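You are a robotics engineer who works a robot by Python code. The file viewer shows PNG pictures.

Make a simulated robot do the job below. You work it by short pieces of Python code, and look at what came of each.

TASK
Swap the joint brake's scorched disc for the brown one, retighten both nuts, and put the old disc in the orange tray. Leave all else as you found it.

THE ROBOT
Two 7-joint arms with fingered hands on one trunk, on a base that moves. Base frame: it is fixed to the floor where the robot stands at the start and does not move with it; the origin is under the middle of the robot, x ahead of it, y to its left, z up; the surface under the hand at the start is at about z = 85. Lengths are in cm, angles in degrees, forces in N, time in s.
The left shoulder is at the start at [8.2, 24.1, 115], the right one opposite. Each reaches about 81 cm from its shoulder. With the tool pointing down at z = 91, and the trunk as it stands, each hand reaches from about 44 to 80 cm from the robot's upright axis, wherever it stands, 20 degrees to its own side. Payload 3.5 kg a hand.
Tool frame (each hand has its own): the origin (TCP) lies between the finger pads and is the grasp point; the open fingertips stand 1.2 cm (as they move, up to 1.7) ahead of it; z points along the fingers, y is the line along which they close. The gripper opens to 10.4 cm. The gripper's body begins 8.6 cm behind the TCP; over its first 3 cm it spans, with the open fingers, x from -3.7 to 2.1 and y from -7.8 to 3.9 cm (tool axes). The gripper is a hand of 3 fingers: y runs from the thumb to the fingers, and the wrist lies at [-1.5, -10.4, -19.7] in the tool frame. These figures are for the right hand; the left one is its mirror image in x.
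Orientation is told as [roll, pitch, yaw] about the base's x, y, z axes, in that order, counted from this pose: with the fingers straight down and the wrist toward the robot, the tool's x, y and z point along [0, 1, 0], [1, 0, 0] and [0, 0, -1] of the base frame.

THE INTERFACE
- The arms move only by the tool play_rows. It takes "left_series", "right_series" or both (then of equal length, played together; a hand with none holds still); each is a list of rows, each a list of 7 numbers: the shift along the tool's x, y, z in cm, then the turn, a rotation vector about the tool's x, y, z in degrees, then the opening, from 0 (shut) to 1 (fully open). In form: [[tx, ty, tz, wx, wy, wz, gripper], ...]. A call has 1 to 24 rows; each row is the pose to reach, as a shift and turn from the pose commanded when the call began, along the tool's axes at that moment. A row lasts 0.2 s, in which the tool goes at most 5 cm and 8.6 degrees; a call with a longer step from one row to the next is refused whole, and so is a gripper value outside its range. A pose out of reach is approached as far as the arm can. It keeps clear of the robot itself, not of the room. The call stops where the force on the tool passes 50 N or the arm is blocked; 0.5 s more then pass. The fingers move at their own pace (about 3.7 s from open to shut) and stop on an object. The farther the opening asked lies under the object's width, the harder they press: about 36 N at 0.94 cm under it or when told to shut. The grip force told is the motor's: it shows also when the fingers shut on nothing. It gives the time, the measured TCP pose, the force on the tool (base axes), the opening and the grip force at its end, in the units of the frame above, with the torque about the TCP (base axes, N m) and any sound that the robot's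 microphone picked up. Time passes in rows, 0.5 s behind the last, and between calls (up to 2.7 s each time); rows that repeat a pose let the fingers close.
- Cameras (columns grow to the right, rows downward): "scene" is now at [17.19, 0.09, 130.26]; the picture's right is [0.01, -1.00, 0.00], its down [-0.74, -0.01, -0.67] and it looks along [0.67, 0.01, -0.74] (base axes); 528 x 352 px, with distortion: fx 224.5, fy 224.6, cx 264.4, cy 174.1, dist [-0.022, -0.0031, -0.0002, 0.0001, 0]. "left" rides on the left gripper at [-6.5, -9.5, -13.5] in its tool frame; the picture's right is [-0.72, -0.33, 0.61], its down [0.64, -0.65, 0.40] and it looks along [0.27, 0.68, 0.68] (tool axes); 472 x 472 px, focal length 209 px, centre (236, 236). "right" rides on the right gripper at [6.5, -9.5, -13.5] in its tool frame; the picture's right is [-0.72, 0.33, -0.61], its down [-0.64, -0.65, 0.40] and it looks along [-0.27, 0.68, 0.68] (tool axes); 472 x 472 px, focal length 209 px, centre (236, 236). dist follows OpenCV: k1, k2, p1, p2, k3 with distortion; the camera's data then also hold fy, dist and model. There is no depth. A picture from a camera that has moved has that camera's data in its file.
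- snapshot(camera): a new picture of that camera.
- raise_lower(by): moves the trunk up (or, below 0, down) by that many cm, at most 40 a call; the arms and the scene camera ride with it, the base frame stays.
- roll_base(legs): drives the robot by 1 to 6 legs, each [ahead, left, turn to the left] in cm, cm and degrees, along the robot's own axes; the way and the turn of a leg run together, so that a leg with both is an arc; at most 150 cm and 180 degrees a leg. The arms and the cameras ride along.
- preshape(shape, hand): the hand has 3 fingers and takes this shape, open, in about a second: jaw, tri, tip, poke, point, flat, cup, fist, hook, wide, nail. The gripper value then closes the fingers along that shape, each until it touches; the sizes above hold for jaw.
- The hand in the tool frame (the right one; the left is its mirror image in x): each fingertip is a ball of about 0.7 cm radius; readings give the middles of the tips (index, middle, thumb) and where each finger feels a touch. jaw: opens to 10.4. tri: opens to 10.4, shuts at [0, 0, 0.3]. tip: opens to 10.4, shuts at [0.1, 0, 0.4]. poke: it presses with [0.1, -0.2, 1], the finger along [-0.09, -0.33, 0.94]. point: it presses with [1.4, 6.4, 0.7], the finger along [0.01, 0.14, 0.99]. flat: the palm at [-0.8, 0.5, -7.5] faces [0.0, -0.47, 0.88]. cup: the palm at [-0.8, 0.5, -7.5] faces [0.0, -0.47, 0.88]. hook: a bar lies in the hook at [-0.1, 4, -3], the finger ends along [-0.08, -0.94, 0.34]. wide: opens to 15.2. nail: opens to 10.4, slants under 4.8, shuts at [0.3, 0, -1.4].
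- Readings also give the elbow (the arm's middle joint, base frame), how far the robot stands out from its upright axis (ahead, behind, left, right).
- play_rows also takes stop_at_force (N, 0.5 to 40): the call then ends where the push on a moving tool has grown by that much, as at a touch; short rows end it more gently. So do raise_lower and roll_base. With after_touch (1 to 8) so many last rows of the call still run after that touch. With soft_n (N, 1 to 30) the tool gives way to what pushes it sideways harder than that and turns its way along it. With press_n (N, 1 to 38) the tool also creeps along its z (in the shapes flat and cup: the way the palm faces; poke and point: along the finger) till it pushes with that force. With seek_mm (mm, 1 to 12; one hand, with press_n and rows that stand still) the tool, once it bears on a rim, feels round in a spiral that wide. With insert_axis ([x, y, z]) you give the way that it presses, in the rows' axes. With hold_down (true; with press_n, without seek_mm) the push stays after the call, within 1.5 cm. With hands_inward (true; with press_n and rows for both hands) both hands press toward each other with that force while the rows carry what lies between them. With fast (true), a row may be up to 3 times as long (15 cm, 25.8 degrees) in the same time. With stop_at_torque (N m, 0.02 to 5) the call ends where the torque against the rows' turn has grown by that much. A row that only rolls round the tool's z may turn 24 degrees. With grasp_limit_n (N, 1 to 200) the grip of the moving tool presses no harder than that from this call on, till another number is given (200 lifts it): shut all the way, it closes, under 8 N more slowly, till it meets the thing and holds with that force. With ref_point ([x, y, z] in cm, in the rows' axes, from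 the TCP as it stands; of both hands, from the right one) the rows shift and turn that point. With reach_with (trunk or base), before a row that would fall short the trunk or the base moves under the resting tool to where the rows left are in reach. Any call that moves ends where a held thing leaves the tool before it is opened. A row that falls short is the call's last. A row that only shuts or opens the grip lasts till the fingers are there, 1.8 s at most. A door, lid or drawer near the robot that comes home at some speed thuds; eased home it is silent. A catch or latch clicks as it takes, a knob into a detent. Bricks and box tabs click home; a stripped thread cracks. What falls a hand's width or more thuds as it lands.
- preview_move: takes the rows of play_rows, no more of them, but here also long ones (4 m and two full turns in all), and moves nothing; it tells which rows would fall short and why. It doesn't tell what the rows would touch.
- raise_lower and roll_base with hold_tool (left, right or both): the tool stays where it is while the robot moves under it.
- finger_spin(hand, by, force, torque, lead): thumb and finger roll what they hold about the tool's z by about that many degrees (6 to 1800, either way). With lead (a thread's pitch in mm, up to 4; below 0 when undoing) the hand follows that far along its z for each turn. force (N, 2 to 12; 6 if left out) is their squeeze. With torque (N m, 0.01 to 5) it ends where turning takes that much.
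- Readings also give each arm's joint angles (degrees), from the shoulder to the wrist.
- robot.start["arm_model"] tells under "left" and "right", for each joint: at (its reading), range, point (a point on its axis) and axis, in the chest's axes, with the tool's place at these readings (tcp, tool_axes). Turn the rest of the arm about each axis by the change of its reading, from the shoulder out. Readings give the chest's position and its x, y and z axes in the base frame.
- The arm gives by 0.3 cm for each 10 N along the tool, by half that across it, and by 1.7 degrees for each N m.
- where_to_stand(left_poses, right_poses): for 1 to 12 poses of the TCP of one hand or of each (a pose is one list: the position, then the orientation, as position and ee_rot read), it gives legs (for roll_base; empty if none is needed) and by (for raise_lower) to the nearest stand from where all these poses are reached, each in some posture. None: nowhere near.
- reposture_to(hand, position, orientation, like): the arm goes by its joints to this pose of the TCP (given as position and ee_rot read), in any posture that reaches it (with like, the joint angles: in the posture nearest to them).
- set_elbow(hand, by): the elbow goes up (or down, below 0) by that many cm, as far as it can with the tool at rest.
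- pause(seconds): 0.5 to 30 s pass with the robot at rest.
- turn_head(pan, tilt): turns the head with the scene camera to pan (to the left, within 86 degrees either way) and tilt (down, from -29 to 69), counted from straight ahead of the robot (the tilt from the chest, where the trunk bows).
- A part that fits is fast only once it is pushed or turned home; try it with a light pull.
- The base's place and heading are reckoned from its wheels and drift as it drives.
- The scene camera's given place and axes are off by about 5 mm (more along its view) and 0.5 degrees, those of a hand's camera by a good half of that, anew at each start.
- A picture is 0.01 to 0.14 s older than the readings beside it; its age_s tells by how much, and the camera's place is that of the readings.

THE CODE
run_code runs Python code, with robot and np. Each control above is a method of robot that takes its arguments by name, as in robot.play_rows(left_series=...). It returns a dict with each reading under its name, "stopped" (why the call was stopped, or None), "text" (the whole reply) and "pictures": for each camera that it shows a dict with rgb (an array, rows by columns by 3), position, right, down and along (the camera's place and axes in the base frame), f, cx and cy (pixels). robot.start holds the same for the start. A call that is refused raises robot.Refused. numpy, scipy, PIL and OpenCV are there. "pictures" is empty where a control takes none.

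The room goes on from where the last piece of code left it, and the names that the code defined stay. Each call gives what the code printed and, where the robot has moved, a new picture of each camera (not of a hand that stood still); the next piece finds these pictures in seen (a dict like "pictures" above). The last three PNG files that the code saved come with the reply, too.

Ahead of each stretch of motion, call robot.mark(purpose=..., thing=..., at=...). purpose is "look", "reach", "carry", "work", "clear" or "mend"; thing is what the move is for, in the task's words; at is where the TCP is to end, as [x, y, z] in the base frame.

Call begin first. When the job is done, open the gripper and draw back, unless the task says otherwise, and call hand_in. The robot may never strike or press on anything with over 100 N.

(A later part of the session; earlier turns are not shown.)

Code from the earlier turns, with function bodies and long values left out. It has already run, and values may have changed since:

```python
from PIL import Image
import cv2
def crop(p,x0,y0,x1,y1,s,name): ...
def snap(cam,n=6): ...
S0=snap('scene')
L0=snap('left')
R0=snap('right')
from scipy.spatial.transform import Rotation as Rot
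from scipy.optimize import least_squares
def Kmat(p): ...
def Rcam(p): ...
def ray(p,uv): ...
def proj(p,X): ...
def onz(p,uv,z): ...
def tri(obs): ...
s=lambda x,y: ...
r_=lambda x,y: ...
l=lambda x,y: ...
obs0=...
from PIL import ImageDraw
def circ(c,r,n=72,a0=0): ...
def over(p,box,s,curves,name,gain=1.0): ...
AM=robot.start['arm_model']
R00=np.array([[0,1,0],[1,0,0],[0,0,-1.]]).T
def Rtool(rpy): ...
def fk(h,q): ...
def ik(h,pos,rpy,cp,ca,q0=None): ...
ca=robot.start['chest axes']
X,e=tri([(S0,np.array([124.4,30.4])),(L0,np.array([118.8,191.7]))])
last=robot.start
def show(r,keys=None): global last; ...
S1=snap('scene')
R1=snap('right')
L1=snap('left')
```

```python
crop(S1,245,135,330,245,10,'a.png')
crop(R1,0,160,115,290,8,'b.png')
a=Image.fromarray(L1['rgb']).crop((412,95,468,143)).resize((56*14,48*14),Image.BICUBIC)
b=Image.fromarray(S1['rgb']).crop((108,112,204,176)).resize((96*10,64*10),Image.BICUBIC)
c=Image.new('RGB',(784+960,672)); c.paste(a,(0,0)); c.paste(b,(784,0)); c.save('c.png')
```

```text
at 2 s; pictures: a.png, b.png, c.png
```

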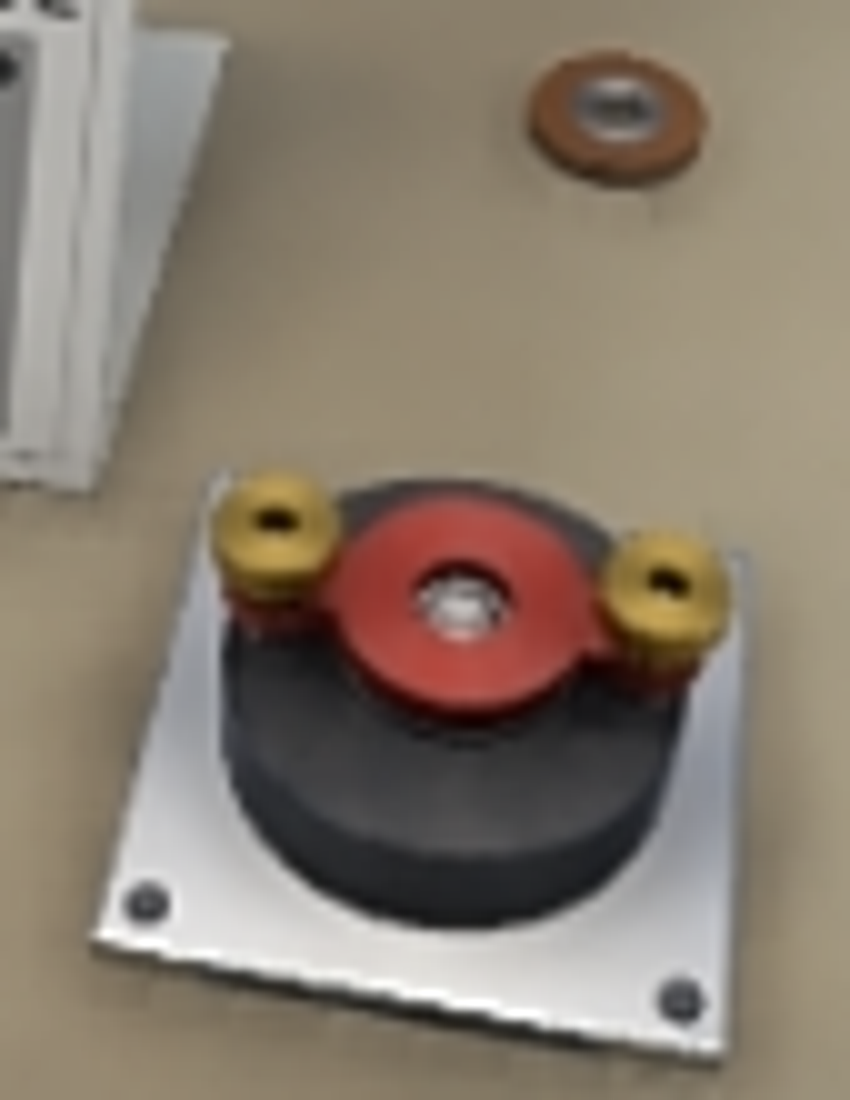

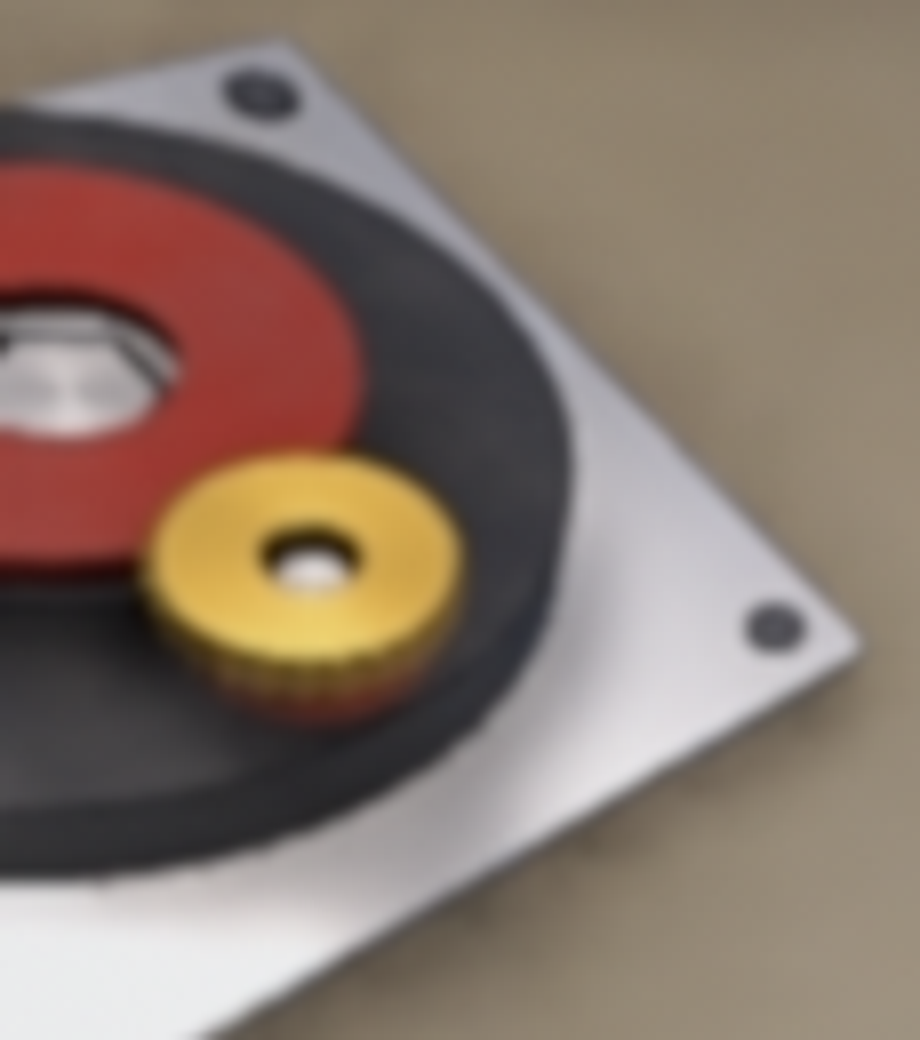

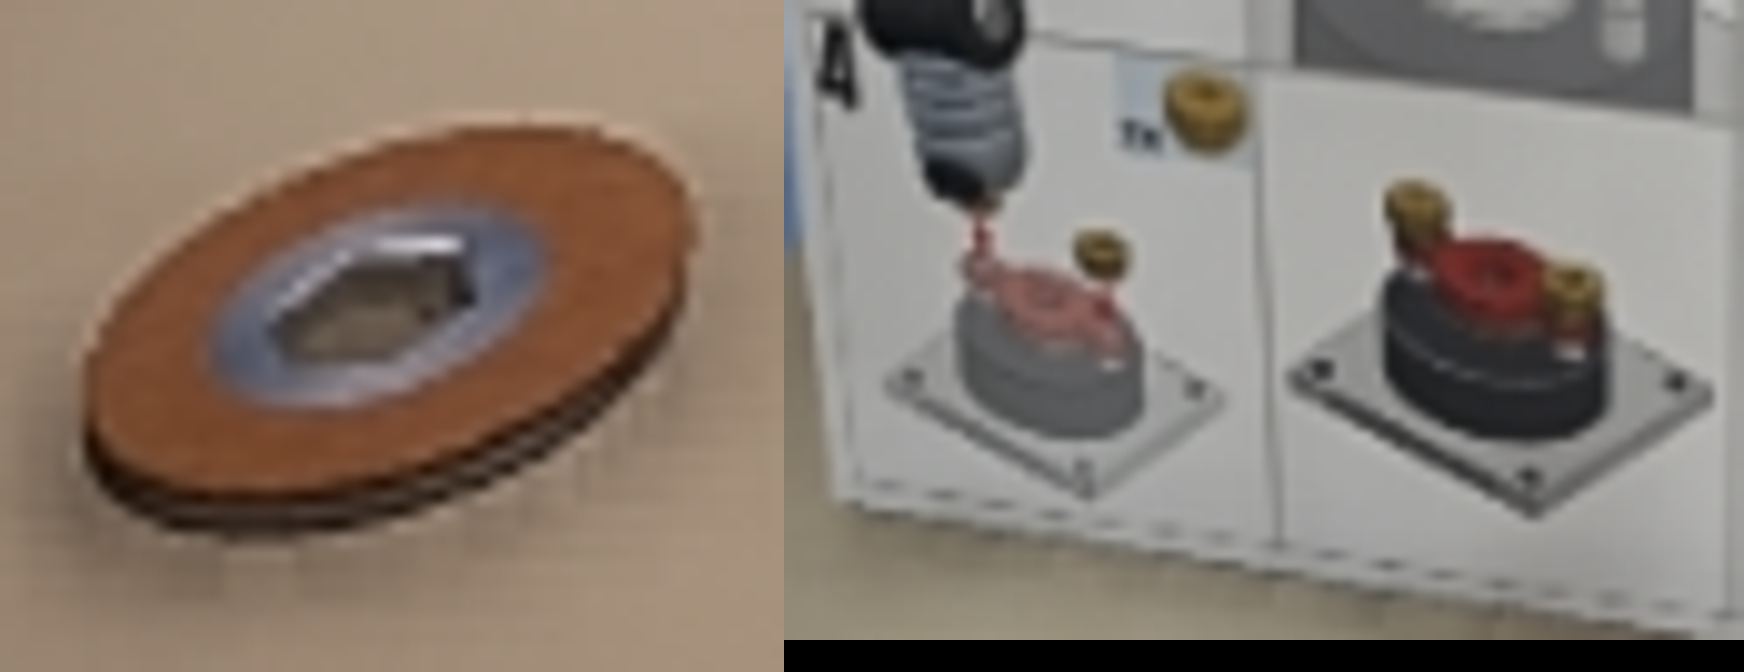

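```python
s=lambda x,y:(S1,np.array([245+x/10,135+y/10]))
r_=lambda x,y:(R1,np.array([x/8,160+y/8]))
obs1=dict(nutL=[s(276,519)],nutR=[s(667,582),r_(309,556)],plate=[s(463,600),r_(60,362)],hNL=[s(146,903)],hNR=[s(681,1001)],hFR=[r_(776,628)],hFL=[r_(262,95)],disc=[s(618,108),(L1,np.array([412+383/14,95+304/14]))])
for k in obs1: print(k,*tri(obs0[k]+obs1[k]), tri(obs1[k])[0] if len(obs1[k])>1 else '')
def rect(p,c,half,n=600,gain=1.0):
    # top view: up=+x, left=+y
    g=(np.arange(n)+0.5-n/2)*2*half/n
    U,V=np.meshgrid(g,g); X=np.stack([c[0]-V.ravel(),c[1]-U.ravel(),np.full(n*n,c[2])],1)
    uv=(proj(p,X)-0.5).astype(np.float32).reshape(n,n,2)
    a=cv2.remap(p['rgb'],uv[...,0],uv[...,1],cv2.INTER_CUBIC)
    if gain!=1: a=(255*(a/255.)**(1/gain)).astype(np.uint8)
    return a
def rshow(items,name,n=600):
    ims=[]
    for it in items:
        p,c,half,curves=it[:4]
        im=Image.fromarray(rect(p,c,half,n,*it[4:])); d=ImageDraw.Draw(im)
        for cv in curves:
            cv=np.atleast_2d(cv); pts=[((c[1]-q[1])*n/2/half+n/2,(c[0]-q[0])*n/2/half+n/2) for q in cv]; d.line(pts,fill='lime')
        d.line([n/2-5,n/2,n/2+5,n/2],fill='cyan');d.line([n/2,n/2-5,n/2,n/2+5],fill='cyan')
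        ims.append(np.array(im))
    Image.fromarray(np.hstack(ims)).save(name)
D=[83.44,-12.3,85.25]
rshow([(L1,D,3,[circ(D,2.7)]),(R1,[60.5,-5.4,90.0],3,[]),(L0,[60.5,-5.4,90.0],3,[])],'a.png')
```

```text
nutL [61.34 -1.28 92.37] [array([-0. , -0.2]), array([0.4, 0.8]), array([ 0.8, -0.3]), array([-0.6, -0.1])] 
nutR [59.55 -9.65 92.46] [array([0.4, 0.1]), array([0. , 0.5]), array([0. , 0.2]), array([-0.4, -1.8])] [59.54 -9.72 92.4 ]
plate [60.47 -5.5  90.68] [array([0.1, 0.4]), array([0.3, 0.7]), array([ 1.4, -0.2]), array([-0.3, -0.1]), array([ 0.3, -2.2])] [60.36 -5.6  90.66]
hNL [55.82  1.49 85.59] [array([-0.2, -0. ]), array([1. , 0.4]), array([1.1, 0. ]), array([-0.5, -0.1])] 
hNR [ 53.39 -10.14  85.82] [array([0.4, 0.2]), array([ 0.1, -0.4]), array([-0.3, -0. ])] 
hFR [ 64.97 -12.54  85.74] [array([0.3, 0.1]), array([0.1, 0.4]), array([-0.5, -1. ])] 
hFL [67.44 -0.71 85.56] [array([0.6, 1.2]), array([0.3, 0.1]), array([-0.8, -1.8])] 
disc [ 83.18 -12.32  85.4 ] [array([ 0.3, -0.3]), array([-0.3,  0.1]), array([ 0.8, -0.5]), array([-0.2, -0.1]), array([-1.1,  0.8])] [ 83.04 -12.36  85.53]
at 2 s; pictures: a.png
```

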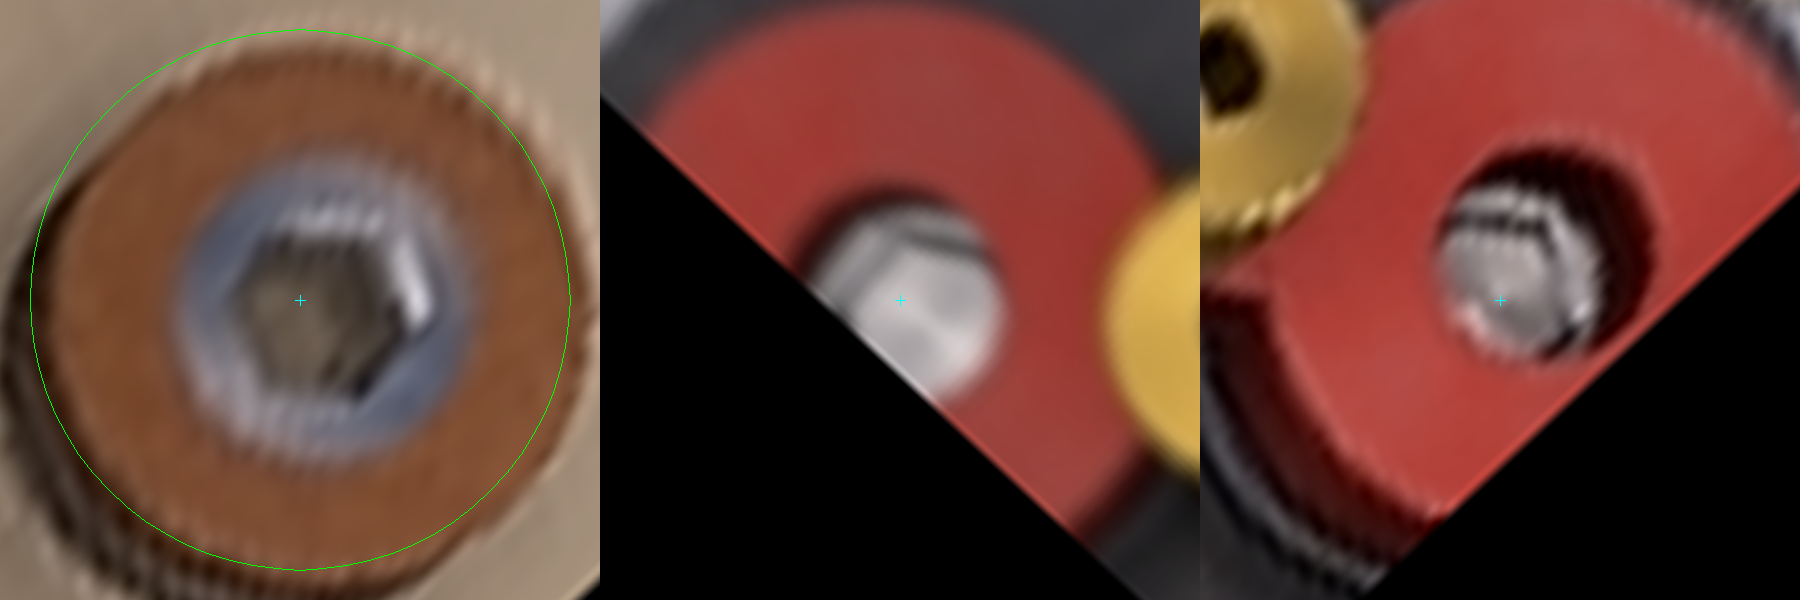

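```python
from scipy.spatial.transform import Slerp
def pose(h,r=None):
    r=r or last; return np.array(r[h+'_position'],float),Rtool(r[h+'_ee_rot'])
GR={'left':1.0,'right':1.0}
def dense(pts,rad=3.0):
    pts=[np.array(p,float) for p in pts]; out=[pts[0]]
    for i in range(1,len(pts)-1):
        a,b,c=pts[i-1:i+2]; la=np.linalg.norm(b-a); lc=np.linalg.norm(c-b)
        p0=b+(a-b)/la*min(rad,la/2); p2=b+(c-b)/lc*min(rad,lc/2)
        for t in np.linspace(0,1,12): out.append((1-t)**2*p0+2*t*(1-t)*b+t*t*p2)
    out.append(pts[-1]); out=np.array(out); s=np.r_[0,np.cumsum(np.linalg.norm(np.diff(out,axis=0),axis=1)+1e-9)]
    return out,s
def ease(n):
    t=np.arange(1,n+1)/n; return 0.35*t+0.65*(t*t*(3-2*t))
def rows(h,way,yaw=None,g=None,n=None,v=3.0,rad=3.0,start=None,rpy=None,rspan=(0,1)):
    p0,Rs=start or pose(h)
    way=np.atleast_2d(np.array(way,float)); P,s=dense([p0]+list(way),rad)
    Re=Rtool(rpy) if rpy is not None else (Rs if yaw is None else Rtool([0,0,yaw]))
    rv=np.degrees(Rot.from_matrix(Rs.T@Re).as_rotvec())
    if n is None: n=int(max(2,np.ceil(s[-1]/v),np.ceil(np.linalg.norm(rv)/6/(rspan[1]-rspan[0]))))
    if g is not None: GR[h]=g
    out=[]
    for e in ease(n):
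        p=np.array([np.interp(e*s[-1],s,P[:,k]) for k in range(3)]); er=np.clip((e-rspan[0])/(rspan[1]-rspan[0]),0,1)
        out.append([float(x) for x in np.r_[Rs.T@(p-p0),rv*er,GR[h]]])
    return out
def brief(r,hs=('right',)):
    global last
    last=r
    other=[x for x in ('left','right') if x not in hs]
    skip=tuple([o+'_' for o in other]+['trunk travel','robot x','stands out','chest axes','head pan'])
    print('\n'.join(l for l in r['text'].split('\n') if not l.startswith(skip)));print()
    return r
def go(h,way,yaw=None,g=None,n=None,v=3.0,rad=3.0,rpy=None,rspan=(0,1),**kw):
    return brief(robot.play_rows(**{h+'_series':rows(h,way,yaw,g,n,v,rad,None,rpy,rspan)},**kw),(h,))
NR=np.array([59.55,-9.7,92.4]);NL=np.array([61.25,-1.35,92.4])
rr=rows('right',[[59.8,-14,102],[NR[0],NR[1],96.5]],20,0.43,n=11,rad=6)
ll=rows('left',[[57,14,97]],-40,0.72,n=11)
print(robot.preview_move(left_series=ll,right_series=rr)['text'])
robot.mark(purpose='reach',thing='right nut',at=[59.55,-9.7,96.5])
brief(robot.preshape(shape='tip',hand='right'))
brief(robot.play_rows(left_series=ll,right_series=rr),('left','right'))
S2=snap('scene');R2=snap('right');L2=snap('left')
```

```text
every row is in reach
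left fingertips at the last pose, as now bent (base frame): [[61.0, 9.9, 96.7], [62.2, 11.1, 96.6], [52.4, 17.9, 96.8]]
right fingertips at the last pose, as now bent (base frame): [[64.8, -7.2, 96.1], [65.5, -8.7, 96.0], [54.1, -11.8, 96.2]]
time: 2.7
right_position: [60.76, -25.06, 104.7]
right_ee_rot: [0.0, 0.0, -0.2]
right_ft_force: [-0.1, 0.3, 1.1]
right_moment: [-0.01, 0.03, 0.0]
right_opening: 9.82
right_finger_force: 0.0
right_shape: tip
right_fingertips: [[-0.08, 5.78, 0.25], [-0.88, -0.33, -4.3], [-0.04, -5.88, 0.23]]
right_joint angles: [66.6, 45.1, -26.1, 128.9, 55.6, -115.1, 49.3]
right_elbow: [41.59, -44.67, 104.85]
chest position: [19.62, 0.01, 115.3]

time: 5.5
left_position: [56.9, 14.07, 97.07]
left_ee_rot: [-0.1, 0.1, -40.0]
left_ft_force: [0.5, -0.2, 0.1]
left_moment: [-0.03, 0.01, 0.02]
left_opening: 7.29
left_finger_force: 0.1
left_shape: jaw
left_fingertips: [[-0.58, 4.39, 0.37], [1.09, 4.43, 0.46], [-0.07, -4.46, 0.37]]
left_joint angles: [64.8, 48.4, -45.5, 133.3, 63.9, -85.6, 30.5]
left_elbow: [40.28, 45.21, 104.4]
right_position: [59.53, -9.66, 96.43]
right_ee_rot: [0.0, 0.3, 20.2]
right_ft_force: [0.3, 0.0, 0.9]
right_moment: [-0.01, 0.01, 0.03]
right_opening: 4.39
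right_finger_force: 0.1
right_shape: tip
right_fingertips: [[-0.03, 2.83, 0.36], [-0.86, -0.35, -4.64], [0.0, -3.1, 0.3]]
right_joint angles: [73.7, 36.2, -58.8, 129.1, 49.1, -95.8, 56.2]
right_elbow: [45.49, -39.8, 104.91]
left joints allow a turn about the tool's z of: [210.0, -160.0]
right joints allow a turn about the tool's z of: [110.0, -220.0]
chest position: [19.77, 0.07, 115.45]
at 6 s; pictures: scene, right, left
```

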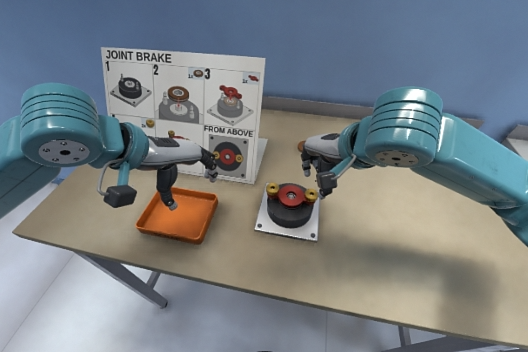

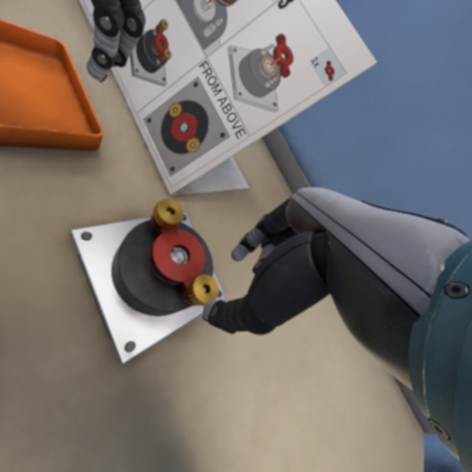

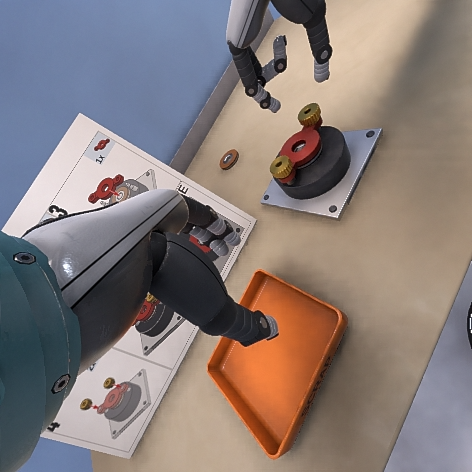

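```python
def tips(h,r=None):
    p,R=pose(h,r); return p+np.array((r or last)[h+'_fingertips'])@R.T
def ball(p,c,r=0.7):
    d=np.array(c)-p['position']; d/=np.linalg.norm(d); u=np.cross(d,[0,0,1]);u/=np.linalg.norm(u);v=np.cross(d,u); t=np.linspace(0,2*np.pi,40)[:,None]
    return c+r*(np.cos(t)*u+np.sin(t)*v)
T=tips('right'); r2=last
over(R2,(65,185,275,370),6,[circ(NR,1.4),circ(NL,1.4),ball(R2,T[0]),ball(R2,T[2])],'a.png')
over(L2,(240,50,390,225),7,[circ(NR,1.4),circ(NL,1.4),ball(L2,T[0]),ball(L2,T[2])],'b.png')
over(S2,(250,150,345,245),11,[circ(NR,1.4),circ(NL,1.4),ball(S2,T[0]),ball(S2,T[2])],'c.png')
print(S1['position'],S2['position'],S1['along'],S2['along'],R2['position'],L2['position'])
for h,p,r in [('right',R0,robot.start),('right',R2,r2),('left',L0,robot.start),('left',L2,r2)]:
    a,R=pose(h,r); print(h,(R.T@(p['position']-a)).round(3),(Rcam(p)@R).round(4).tolist())
```

```text
[3.0640e+01 6.0000e-02 1.3027e+02] [3.0670e+01 7.0000e-02 1.3035e+02] [ 0.6721  0.0065 -0.7404] [ 0.672   0.0064 -0.7406] [ 48.48  -6.85 109.87] [ 45.52  15.24 110.57]
right [  6.443  -9.551 -13.43 ] [[-0.7185, 0.3277, -0.6135], [-0.6425, -0.6504, 0.4051], [-0.2663, 0.6852, 0.6779]]
right [  6.453  -9.47  -13.391] [[-0.7186, 0.3279, -0.6132], [-0.6423, -0.6511, 0.4045], [-0.2666, 0.6845, 0.6785]]
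left [ -6.28   -9.501 -13.611] [[-0.7204, -0.3268, 0.6118], [0.6401, -0.6528, 0.4051], [0.267, 0.6835, 0.6794]]
left [ -6.442  -9.493 -13.472] [[-0.718, -0.325, 0.6155], [0.6416, -0.652, 0.4041], [0.2699, 0.6851, 0.6766]]
at 6 s; pictures: a.png, b.png, c.png
```

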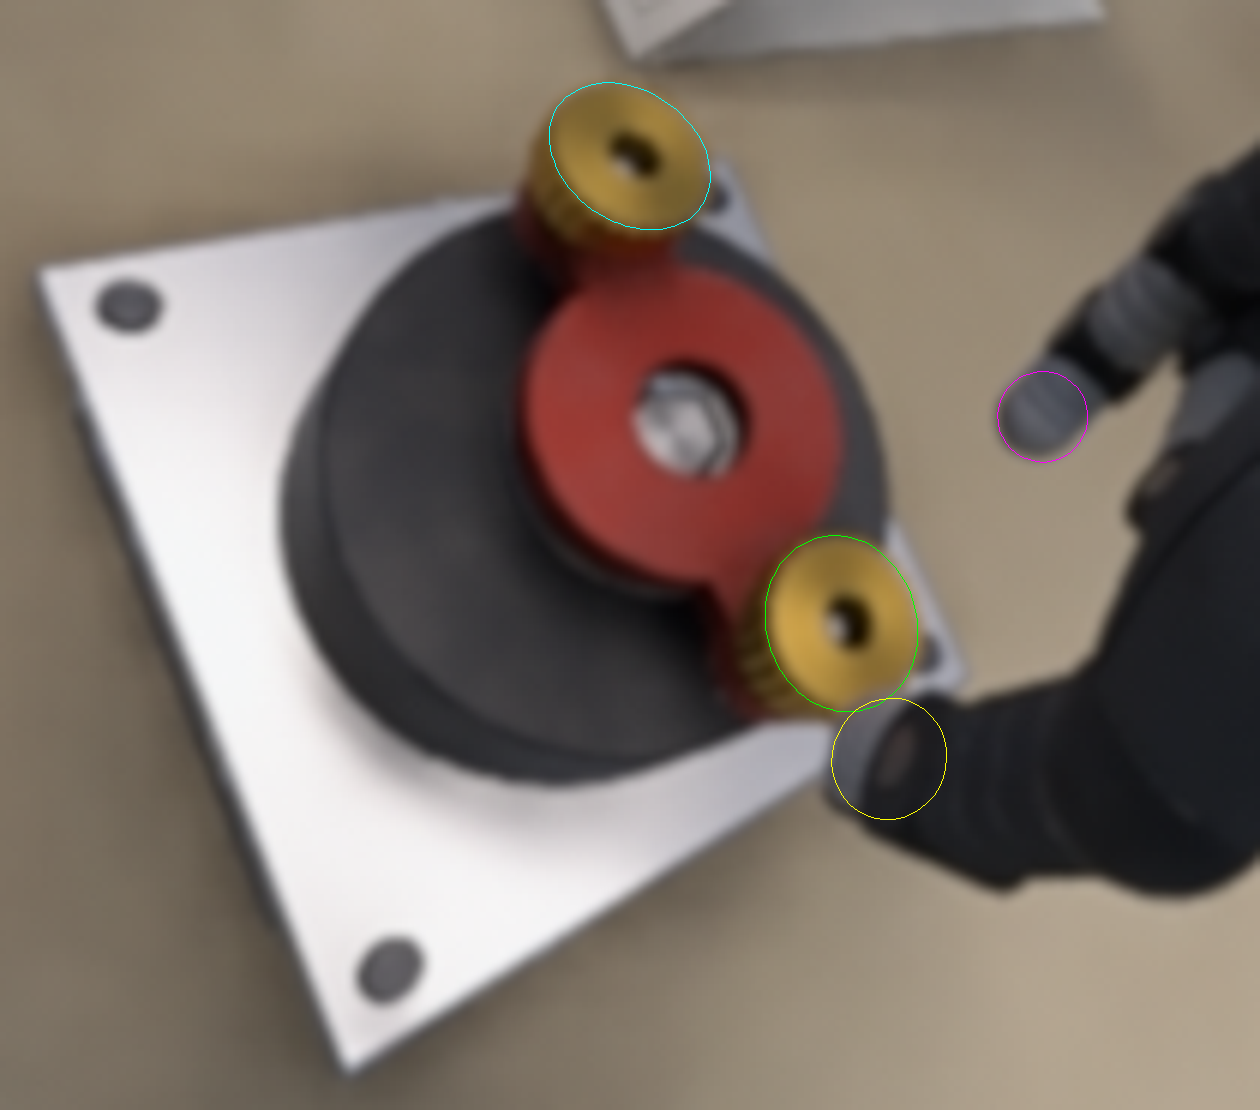

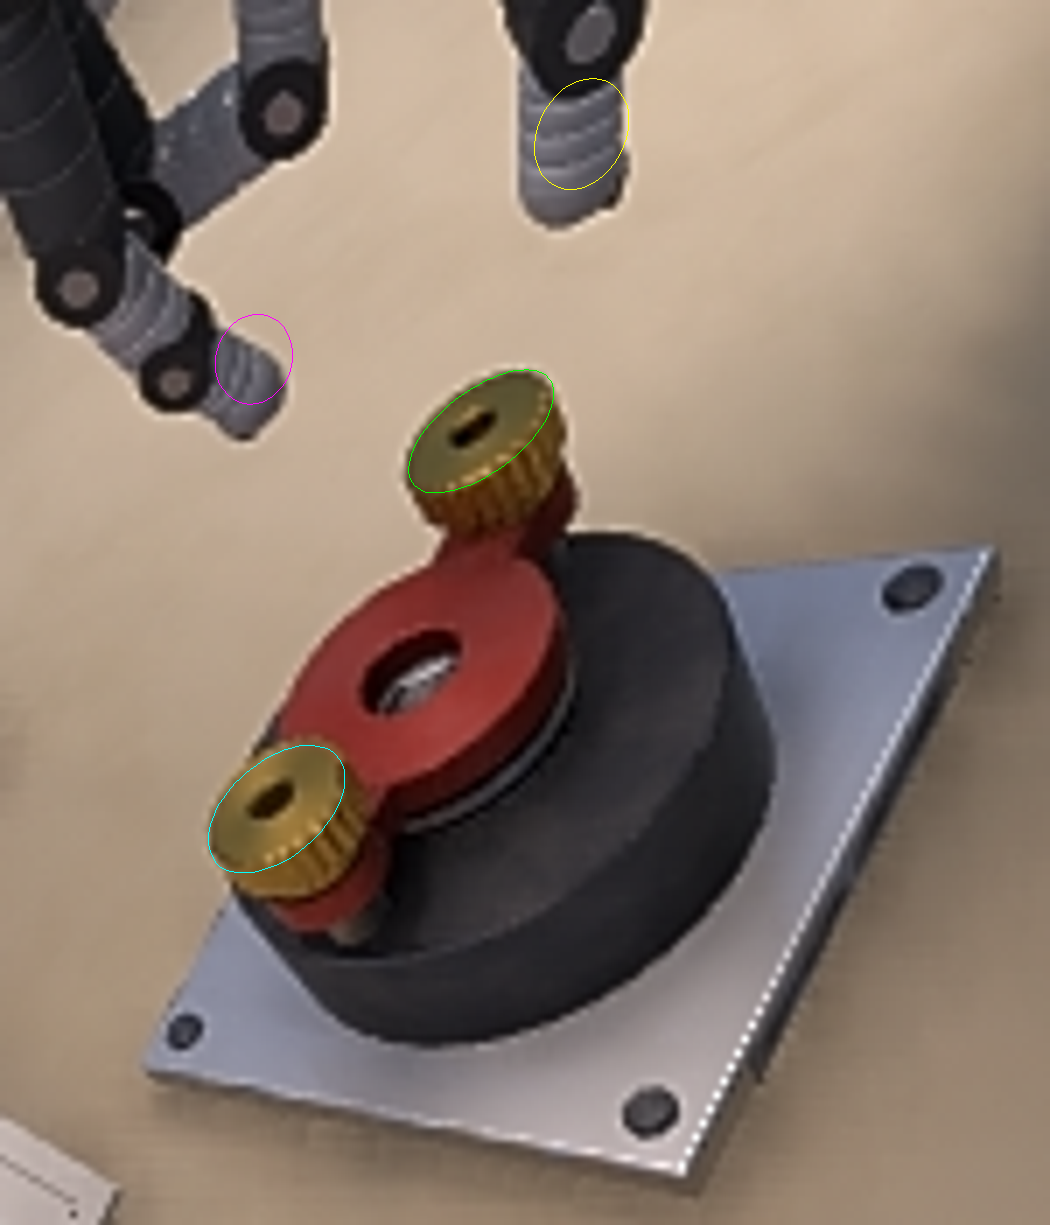

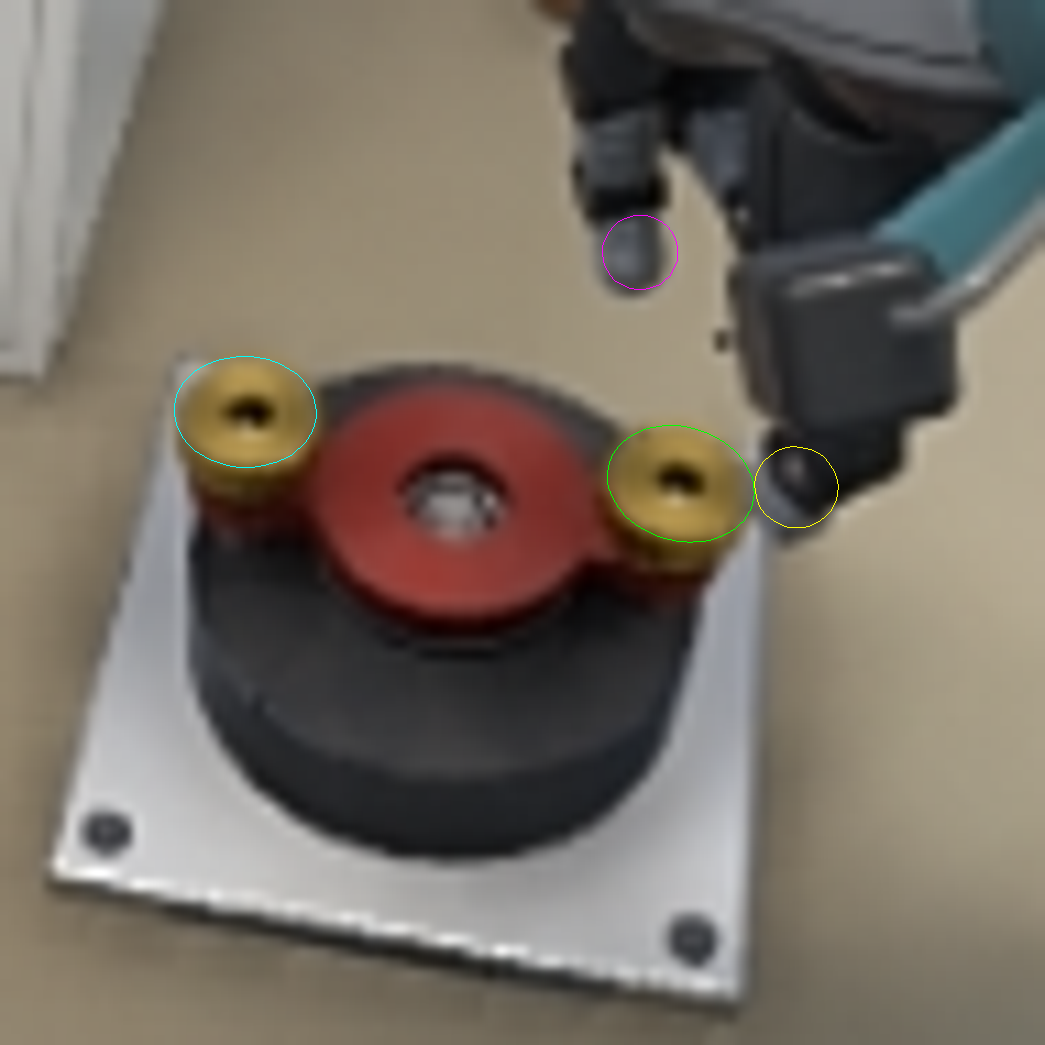

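```python
VIEWS={'S0':(S0,'scene',1),'R0':(R0,'right',1),'L0':(L0,'left',1),'S1':(S1,'scene',0),'R1':(R1,'right',0),'L1':(L1,'left',0),'S2':(S2,'scene',0),'R2':(R2,'right',0),'L2':(L2,'left',0)}
OBS=[]
for ob in (obs0,obs1):
    for k,v in ob.items():
        for p,uv in v:
            nm=[n for n in VIEWS if VIEWS[n][0] is p][0]
            if (k,nm) in [('hFL','R0'),('hFR','S0')]: continue
            OBS.append((k,nm,np.array(uv),0.6 if k=='plate' else 0.3))
def add(view,x0,y0,s,sig=0.3,**pts):
    for k,(x,y) in pts.items(): OBS.append((k,view,np.array([x0+x/s,y0+y/s]),sig))
add('R2',65,185,6,nutL=(635,157),nutR=(847,622),plate=(692,419),hNL=(129,307),hNR=(390,970))
add('L2',240,50,7,nutL=(270,801),nutR=(473,429),plate=(411,673),hNL=(650,1112),hNR=(912,587),hFL=(185,1031))
add('S2',250,150,11,nutL=(249,411),nutR=(680,480),plate=(454,497),hNL=(106,833),hNR=(692,940))
KNOWN={}  # name:(xyz,sigma xyz)
def corr(p,m,e=None,odo=None):
    q=dict(p); R=Rcam(p); pos=np.array(p['position'],float)+R.T@m[:3]; R=Rot.from_rotvec(np.radians(m[3:])).as_matrix()@R
    if e is not None: pos=pos+e[:3]; R=Rot.from_rotvec(np.radians(e[3:])).as_matrix()@R
    if odo is not None:
        Z=Rot.from_euler('z',odo[2],degrees=True).as_matrix(); pos=Z@pos+[odo[0],odo[1],0]; R=R@Z.T
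    q['position']=pos;q['right'],q['down'],q['along']=R; return q
def bundle(verbose=True):
    global MOUNT,PT,CV
    names=sorted({o[0] for o in OBS}); vn=list(VIEWS); cams=['scene','right','left']
    X0=[]
    for n in names:
        ob=[(VIEWS[o[1]][0],o[2]) for o in OBS if o[0]==n]
        X0.append(tri(ob)[0] if len(ob)>1 else KNOWN[n][0])
    def un(x):
        m={c:x[6*i:6*i+6] for i,c in enumerate(cams)}; odo=x[18:21]; e=x[21:21+6*len(vn)].reshape(-1,6); X=dict(zip(names,x[21+6*len(vn):].reshape(-1,3)))
        V={n:corr(VIEWS[n][0],m[VIEWS[n][1]],e[i],odo if VIEWS[n][2] else None) for i,n in enumerate(vn)}
        return m,odo,e,X,V
    def f(x):
        m,odo,e,X,V=un(x); r=[]
        for n in vn:
            oo=[o for o in OBS if o[1]==n]
            if oo: r.append(((proj(V[n],[X[o[0]] for o in oo])-[o[2] for o in oo])/np.array([[o[3]] for o in oo])).ravel())
        r+= [m['scene']/[.35,.35,.6,.35,.35,.35],m['right']/[.2,.2,.3,.2,.2,.2],m['left']/[.2,.2,.3,.2,.2,.2],odo/[.25,.2,.2],(e/[.06,.06,.06,.08,.08,.08]).ravel()]
        r.append([(X['nutL'][2]-X['nutR'][2])/0.02]+[(X[k][2]-X['hNL'][2])/0.02 for k in ('hNR','hFR','hFL')])
        for k,(xx,sg) in KNOWN.items():
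            if k in X: r.append((X[k]-xx)/sg)
        return np.concatenate(r)
    res=least_squares(f,np.r_[np.zeros(21+6*len(vn)),np.ravel(X0)])
    MOUNT,odo,e,PT,CV=un(res.x)
    sd=np.sqrt(np.diag(np.linalg.inv(res.jac.T@res.jac)))[21+6*len(vn):].reshape(-1,3)
    if verbose:
        print('cost',2*res.cost,len(res.fun)-len(res.x),'odo',odo.round(2))
        for c in cams: print(c,MOUNT[c].round(2))
        for n,s_ in zip(names,sd): print(n,PT[n].round(2),s_.round(2))
bundle()
over(CV['L2'],(240,50,390,225),7,[circ(PT['nutR'],1.4),circ(PT['nutL'],1.4),circ(PT['nutL']-[0,0,1],1.4),ball(L2,T[0]),ball(L2,T[2])],'b.png')
```

```text
cost 14.277573085975716 74 odo [-0.05 -0.02 -0.11]
scene [ 0.    0.06 -0.31 -0.05 -0.09 -0.17]
right [-0.03  0.03  0.03  0.02  0.   -0.02]
left [ 0.09  0.   -0.26 -0.03 -0.02 -0.03]
cNL [54.81  2.49 85.48] [0.13 0.12 0.23]
cNR [ 51.95 -11.22  85.56] [0.16 0.14 0.28]
disc [ 82.93 -12.57  85.53] [0.25 0.17 0.26]
hFL [67.2  -1.01 85.76] [0.16 0.13 0.22]
hFR [ 64.87 -12.64  85.76] [0.16 0.15 0.22]
hNL [55.6   1.31 85.76] [0.13 0.12 0.22]
hNR [ 53.28 -10.3   85.76] [0.13 0.14 0.22]
nutL [61.1  -1.51 92.55] [0.14 0.12 0.2 ]
nutR [59.42 -9.79 92.55] [0.14 0.13 0.2 ]
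plate [60.24 -5.67 90.87] [0.14 0.13 0.21]
at 6 s; pictures: b.png
```

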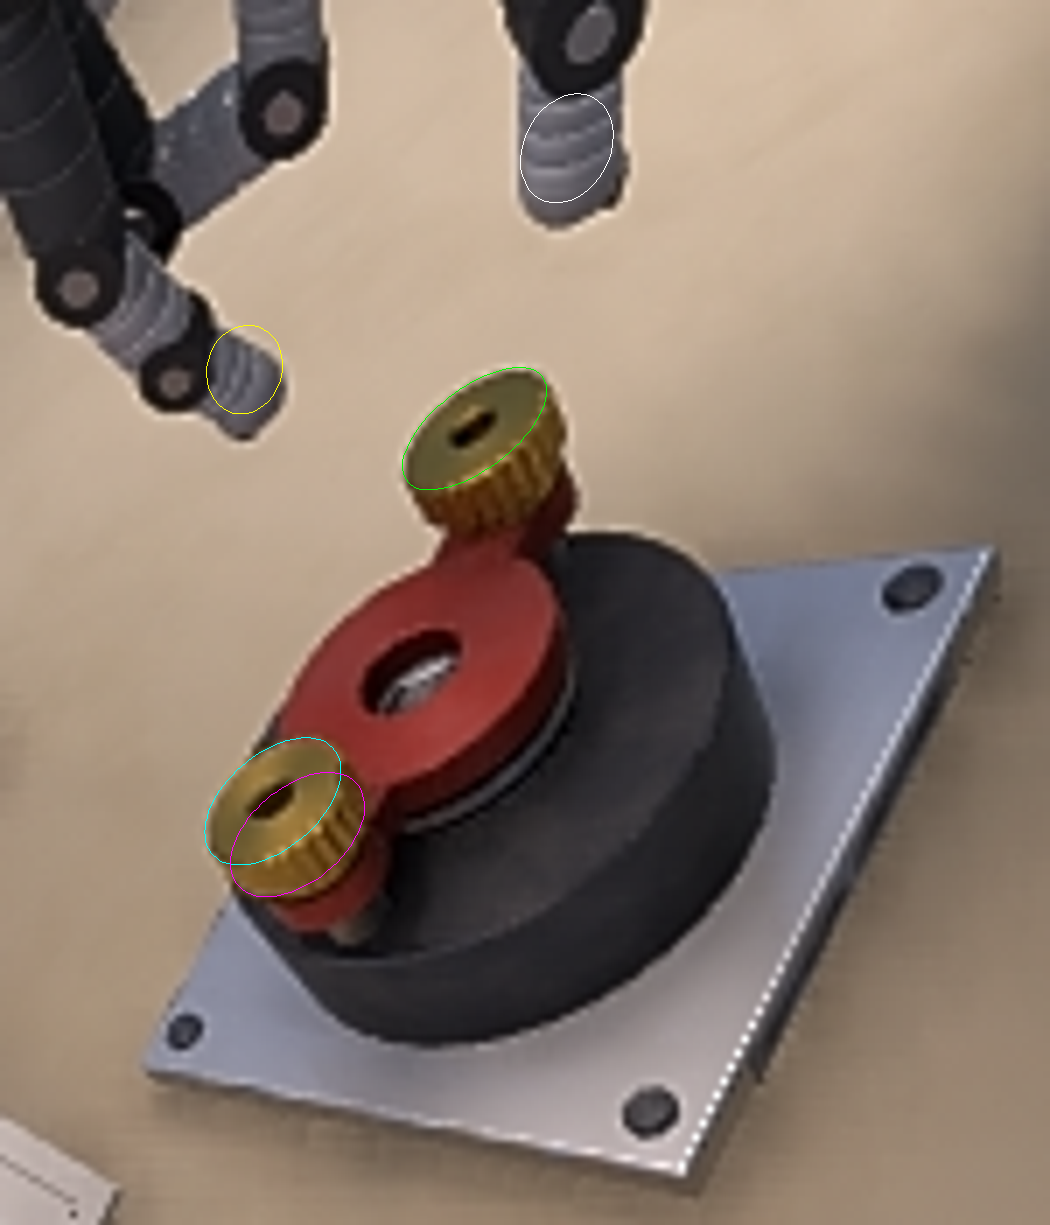

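```python
robot.mark(purpose='reach',thing='right nut',at=[59.5,-9.73,92.55])
st=(np.array([59.55,-9.68,96.47]),Rtool([0,0.1,20.1]))
rr=rows('right',[[59.5,-9.73,92.55]],20,0.38,n=4,start=st)
rr+= [rr[-1][:6]+[0.0]]; GR['right']=0
r3=brief(robot.play_rows(right_series=rr,grasp_limit_n=10))
S3=snap('scene');R3=snap('right');L3=snap('left')
def C(p,cam): return corr(p,MOUNT[cam])
T=tips('right')
def around(p,X,half):
    u,v=proj(p,X)[0]; return (int(u-half),int(v-half),int(u-half)+2*half,int(v-half)+2*half)
q=C(R3,'right'); print(around(q,PT['nutR'],60)); over(q,around(q,PT['nutR'],60),8,[circ(PT['nutR'],1.4),ball(q,T[0]),ball(q,T[2])],'a.png')
q=CV['L2']|{'rgb':L3['rgb']}; over(q,(265,70,355,160),10,[circ(PT['nutR'],1.4),ball(q,T[0]),ball(q,T[2])],'b.png')
```

```text
time: 8.6
right_position: [59.6, -9.7, 92.46]
right_ee_rot: [-0.2, -0.1, 19.8]
right_ft_force: [1.0, -0.7, 0.2]
right_moment: [0.03, 0.01, -0.01]
right_opening: 2.38
right_finger_force: 9.7
right_shape: tip
right_fingertips: [[0.12, 1.64, 0.46], [-0.9, -0.27, -5.29], [-0.06, -2.19, 0.32]]
right_touch: [[0.07, 1.23, 0.34], -, [0.08, -1.62, 0.31]]
right_joint angles: [68.5, 37.5, -62.0, 129.2, 42.2, -91.5, 56.3]
right_elbow: [44.18, -40.14, 103.04]
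right joints allow a turn about the tool's z of: [110.0, -220.0]
chest position: [19.78, 0.05, 115.45]

(171, 216, 291, 336)
at 9 s; pictures: scene, right, a.png, b.png
```

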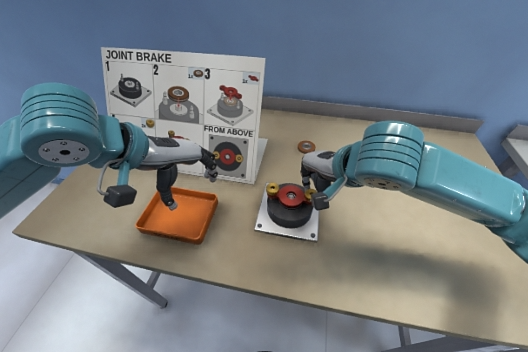

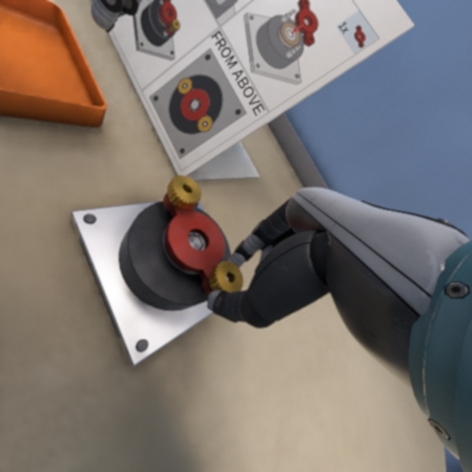

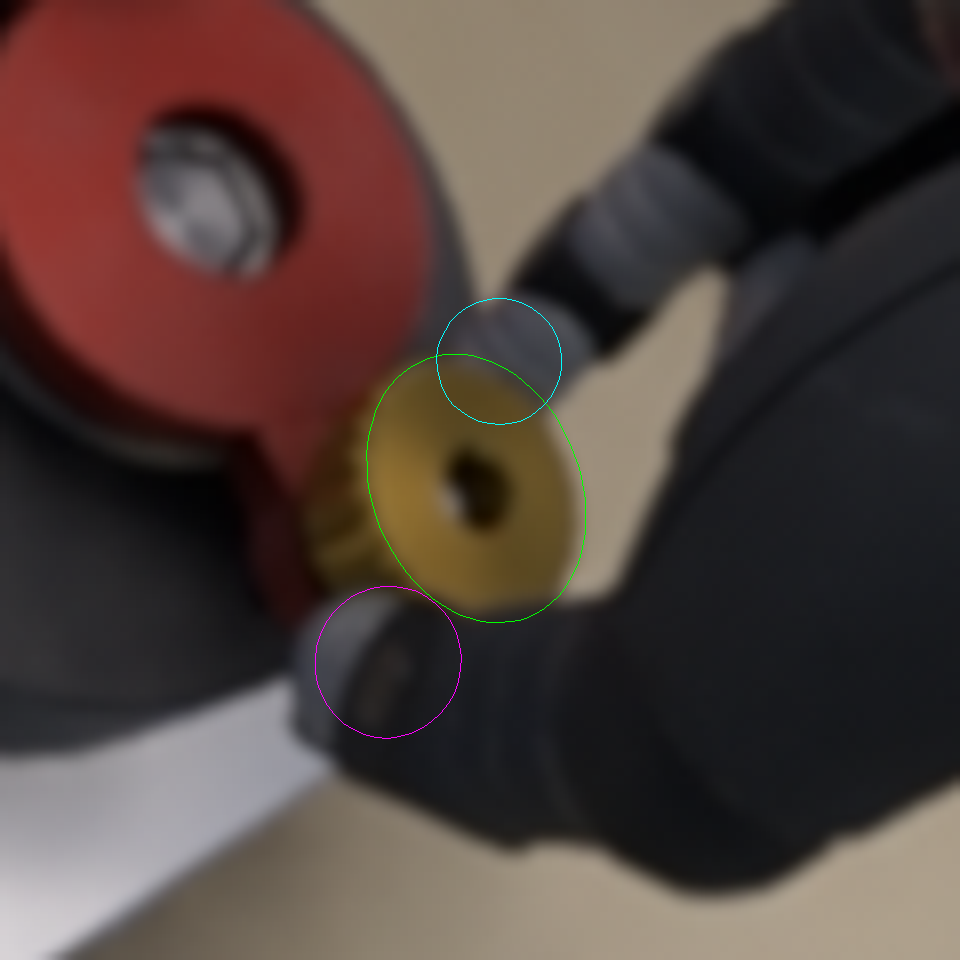

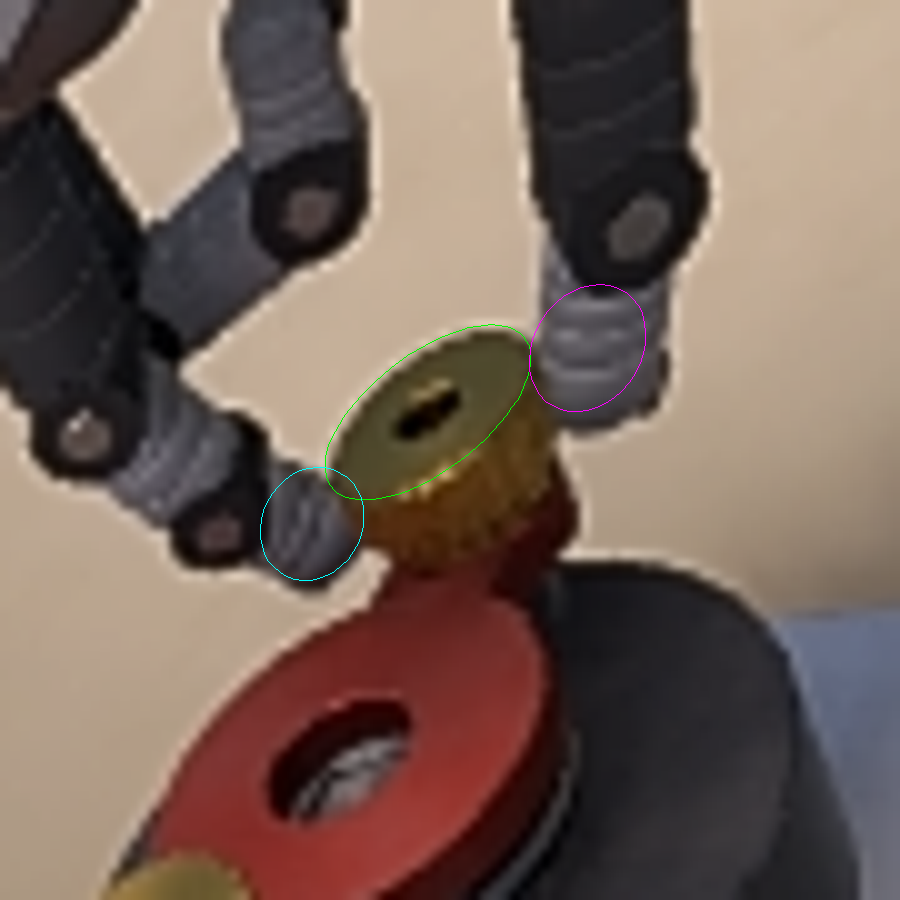

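```python
robot.mark(purpose='work',thing='right nut',at=[59.5,-9.73,92.7])
r4=brief(robot.finger_spin(hand='right',by=-360,force=9,lead=-1.25))
R4=snap('right');L4=snap('left')
def look(X,Lbox=(265,70,355,160),extra=[]):
    global Rn,Ln
    Rn=snap('right');Ln=snap('left');T=tips('right')
    q=C(Rn,'right'); print(around(q,X,60)); over(q,around(q,X,60),8,[circ(X,1.35)]+extra,'a.png')
    q=CV['L2']|{'rgb':Ln['rgb']}; over(q,Lbox,10,[circ(X,1.35)]+extra,'b.png')
look(PT['nutR'])
```

```text
time: 30.4
right_position: [59.2, -9.67, 92.55]
right_ee_rot: [0.0, -0.1, -159.8]
right_ft_force: [0.0, 0.1, 0.1]
right_mean force: [0.0, 0.51, -0.21]
right_moment: [0.03, 0.0, -0.03]
right_opening: 3.57
right_finger_force: 0.1
right_shape: tip
right_fingertips: [[-0.02, 2.47, 0.36], [-0.87, -0.37, -4.86], [0.01, -2.61, 0.28]]
right_joint angles: [98.1, 11.1, -92.7, 70.3, 114.1, -114.7, -136.2]
right_elbow: [51.48, -27.08, 114.38]
chest position: [19.73, 0.02, 115.57]
fingers rolled: -360.0
strokes: 3

(168, 217, 288, 337)
at 30 s; pictures: scene, right, a.png, b.png
```

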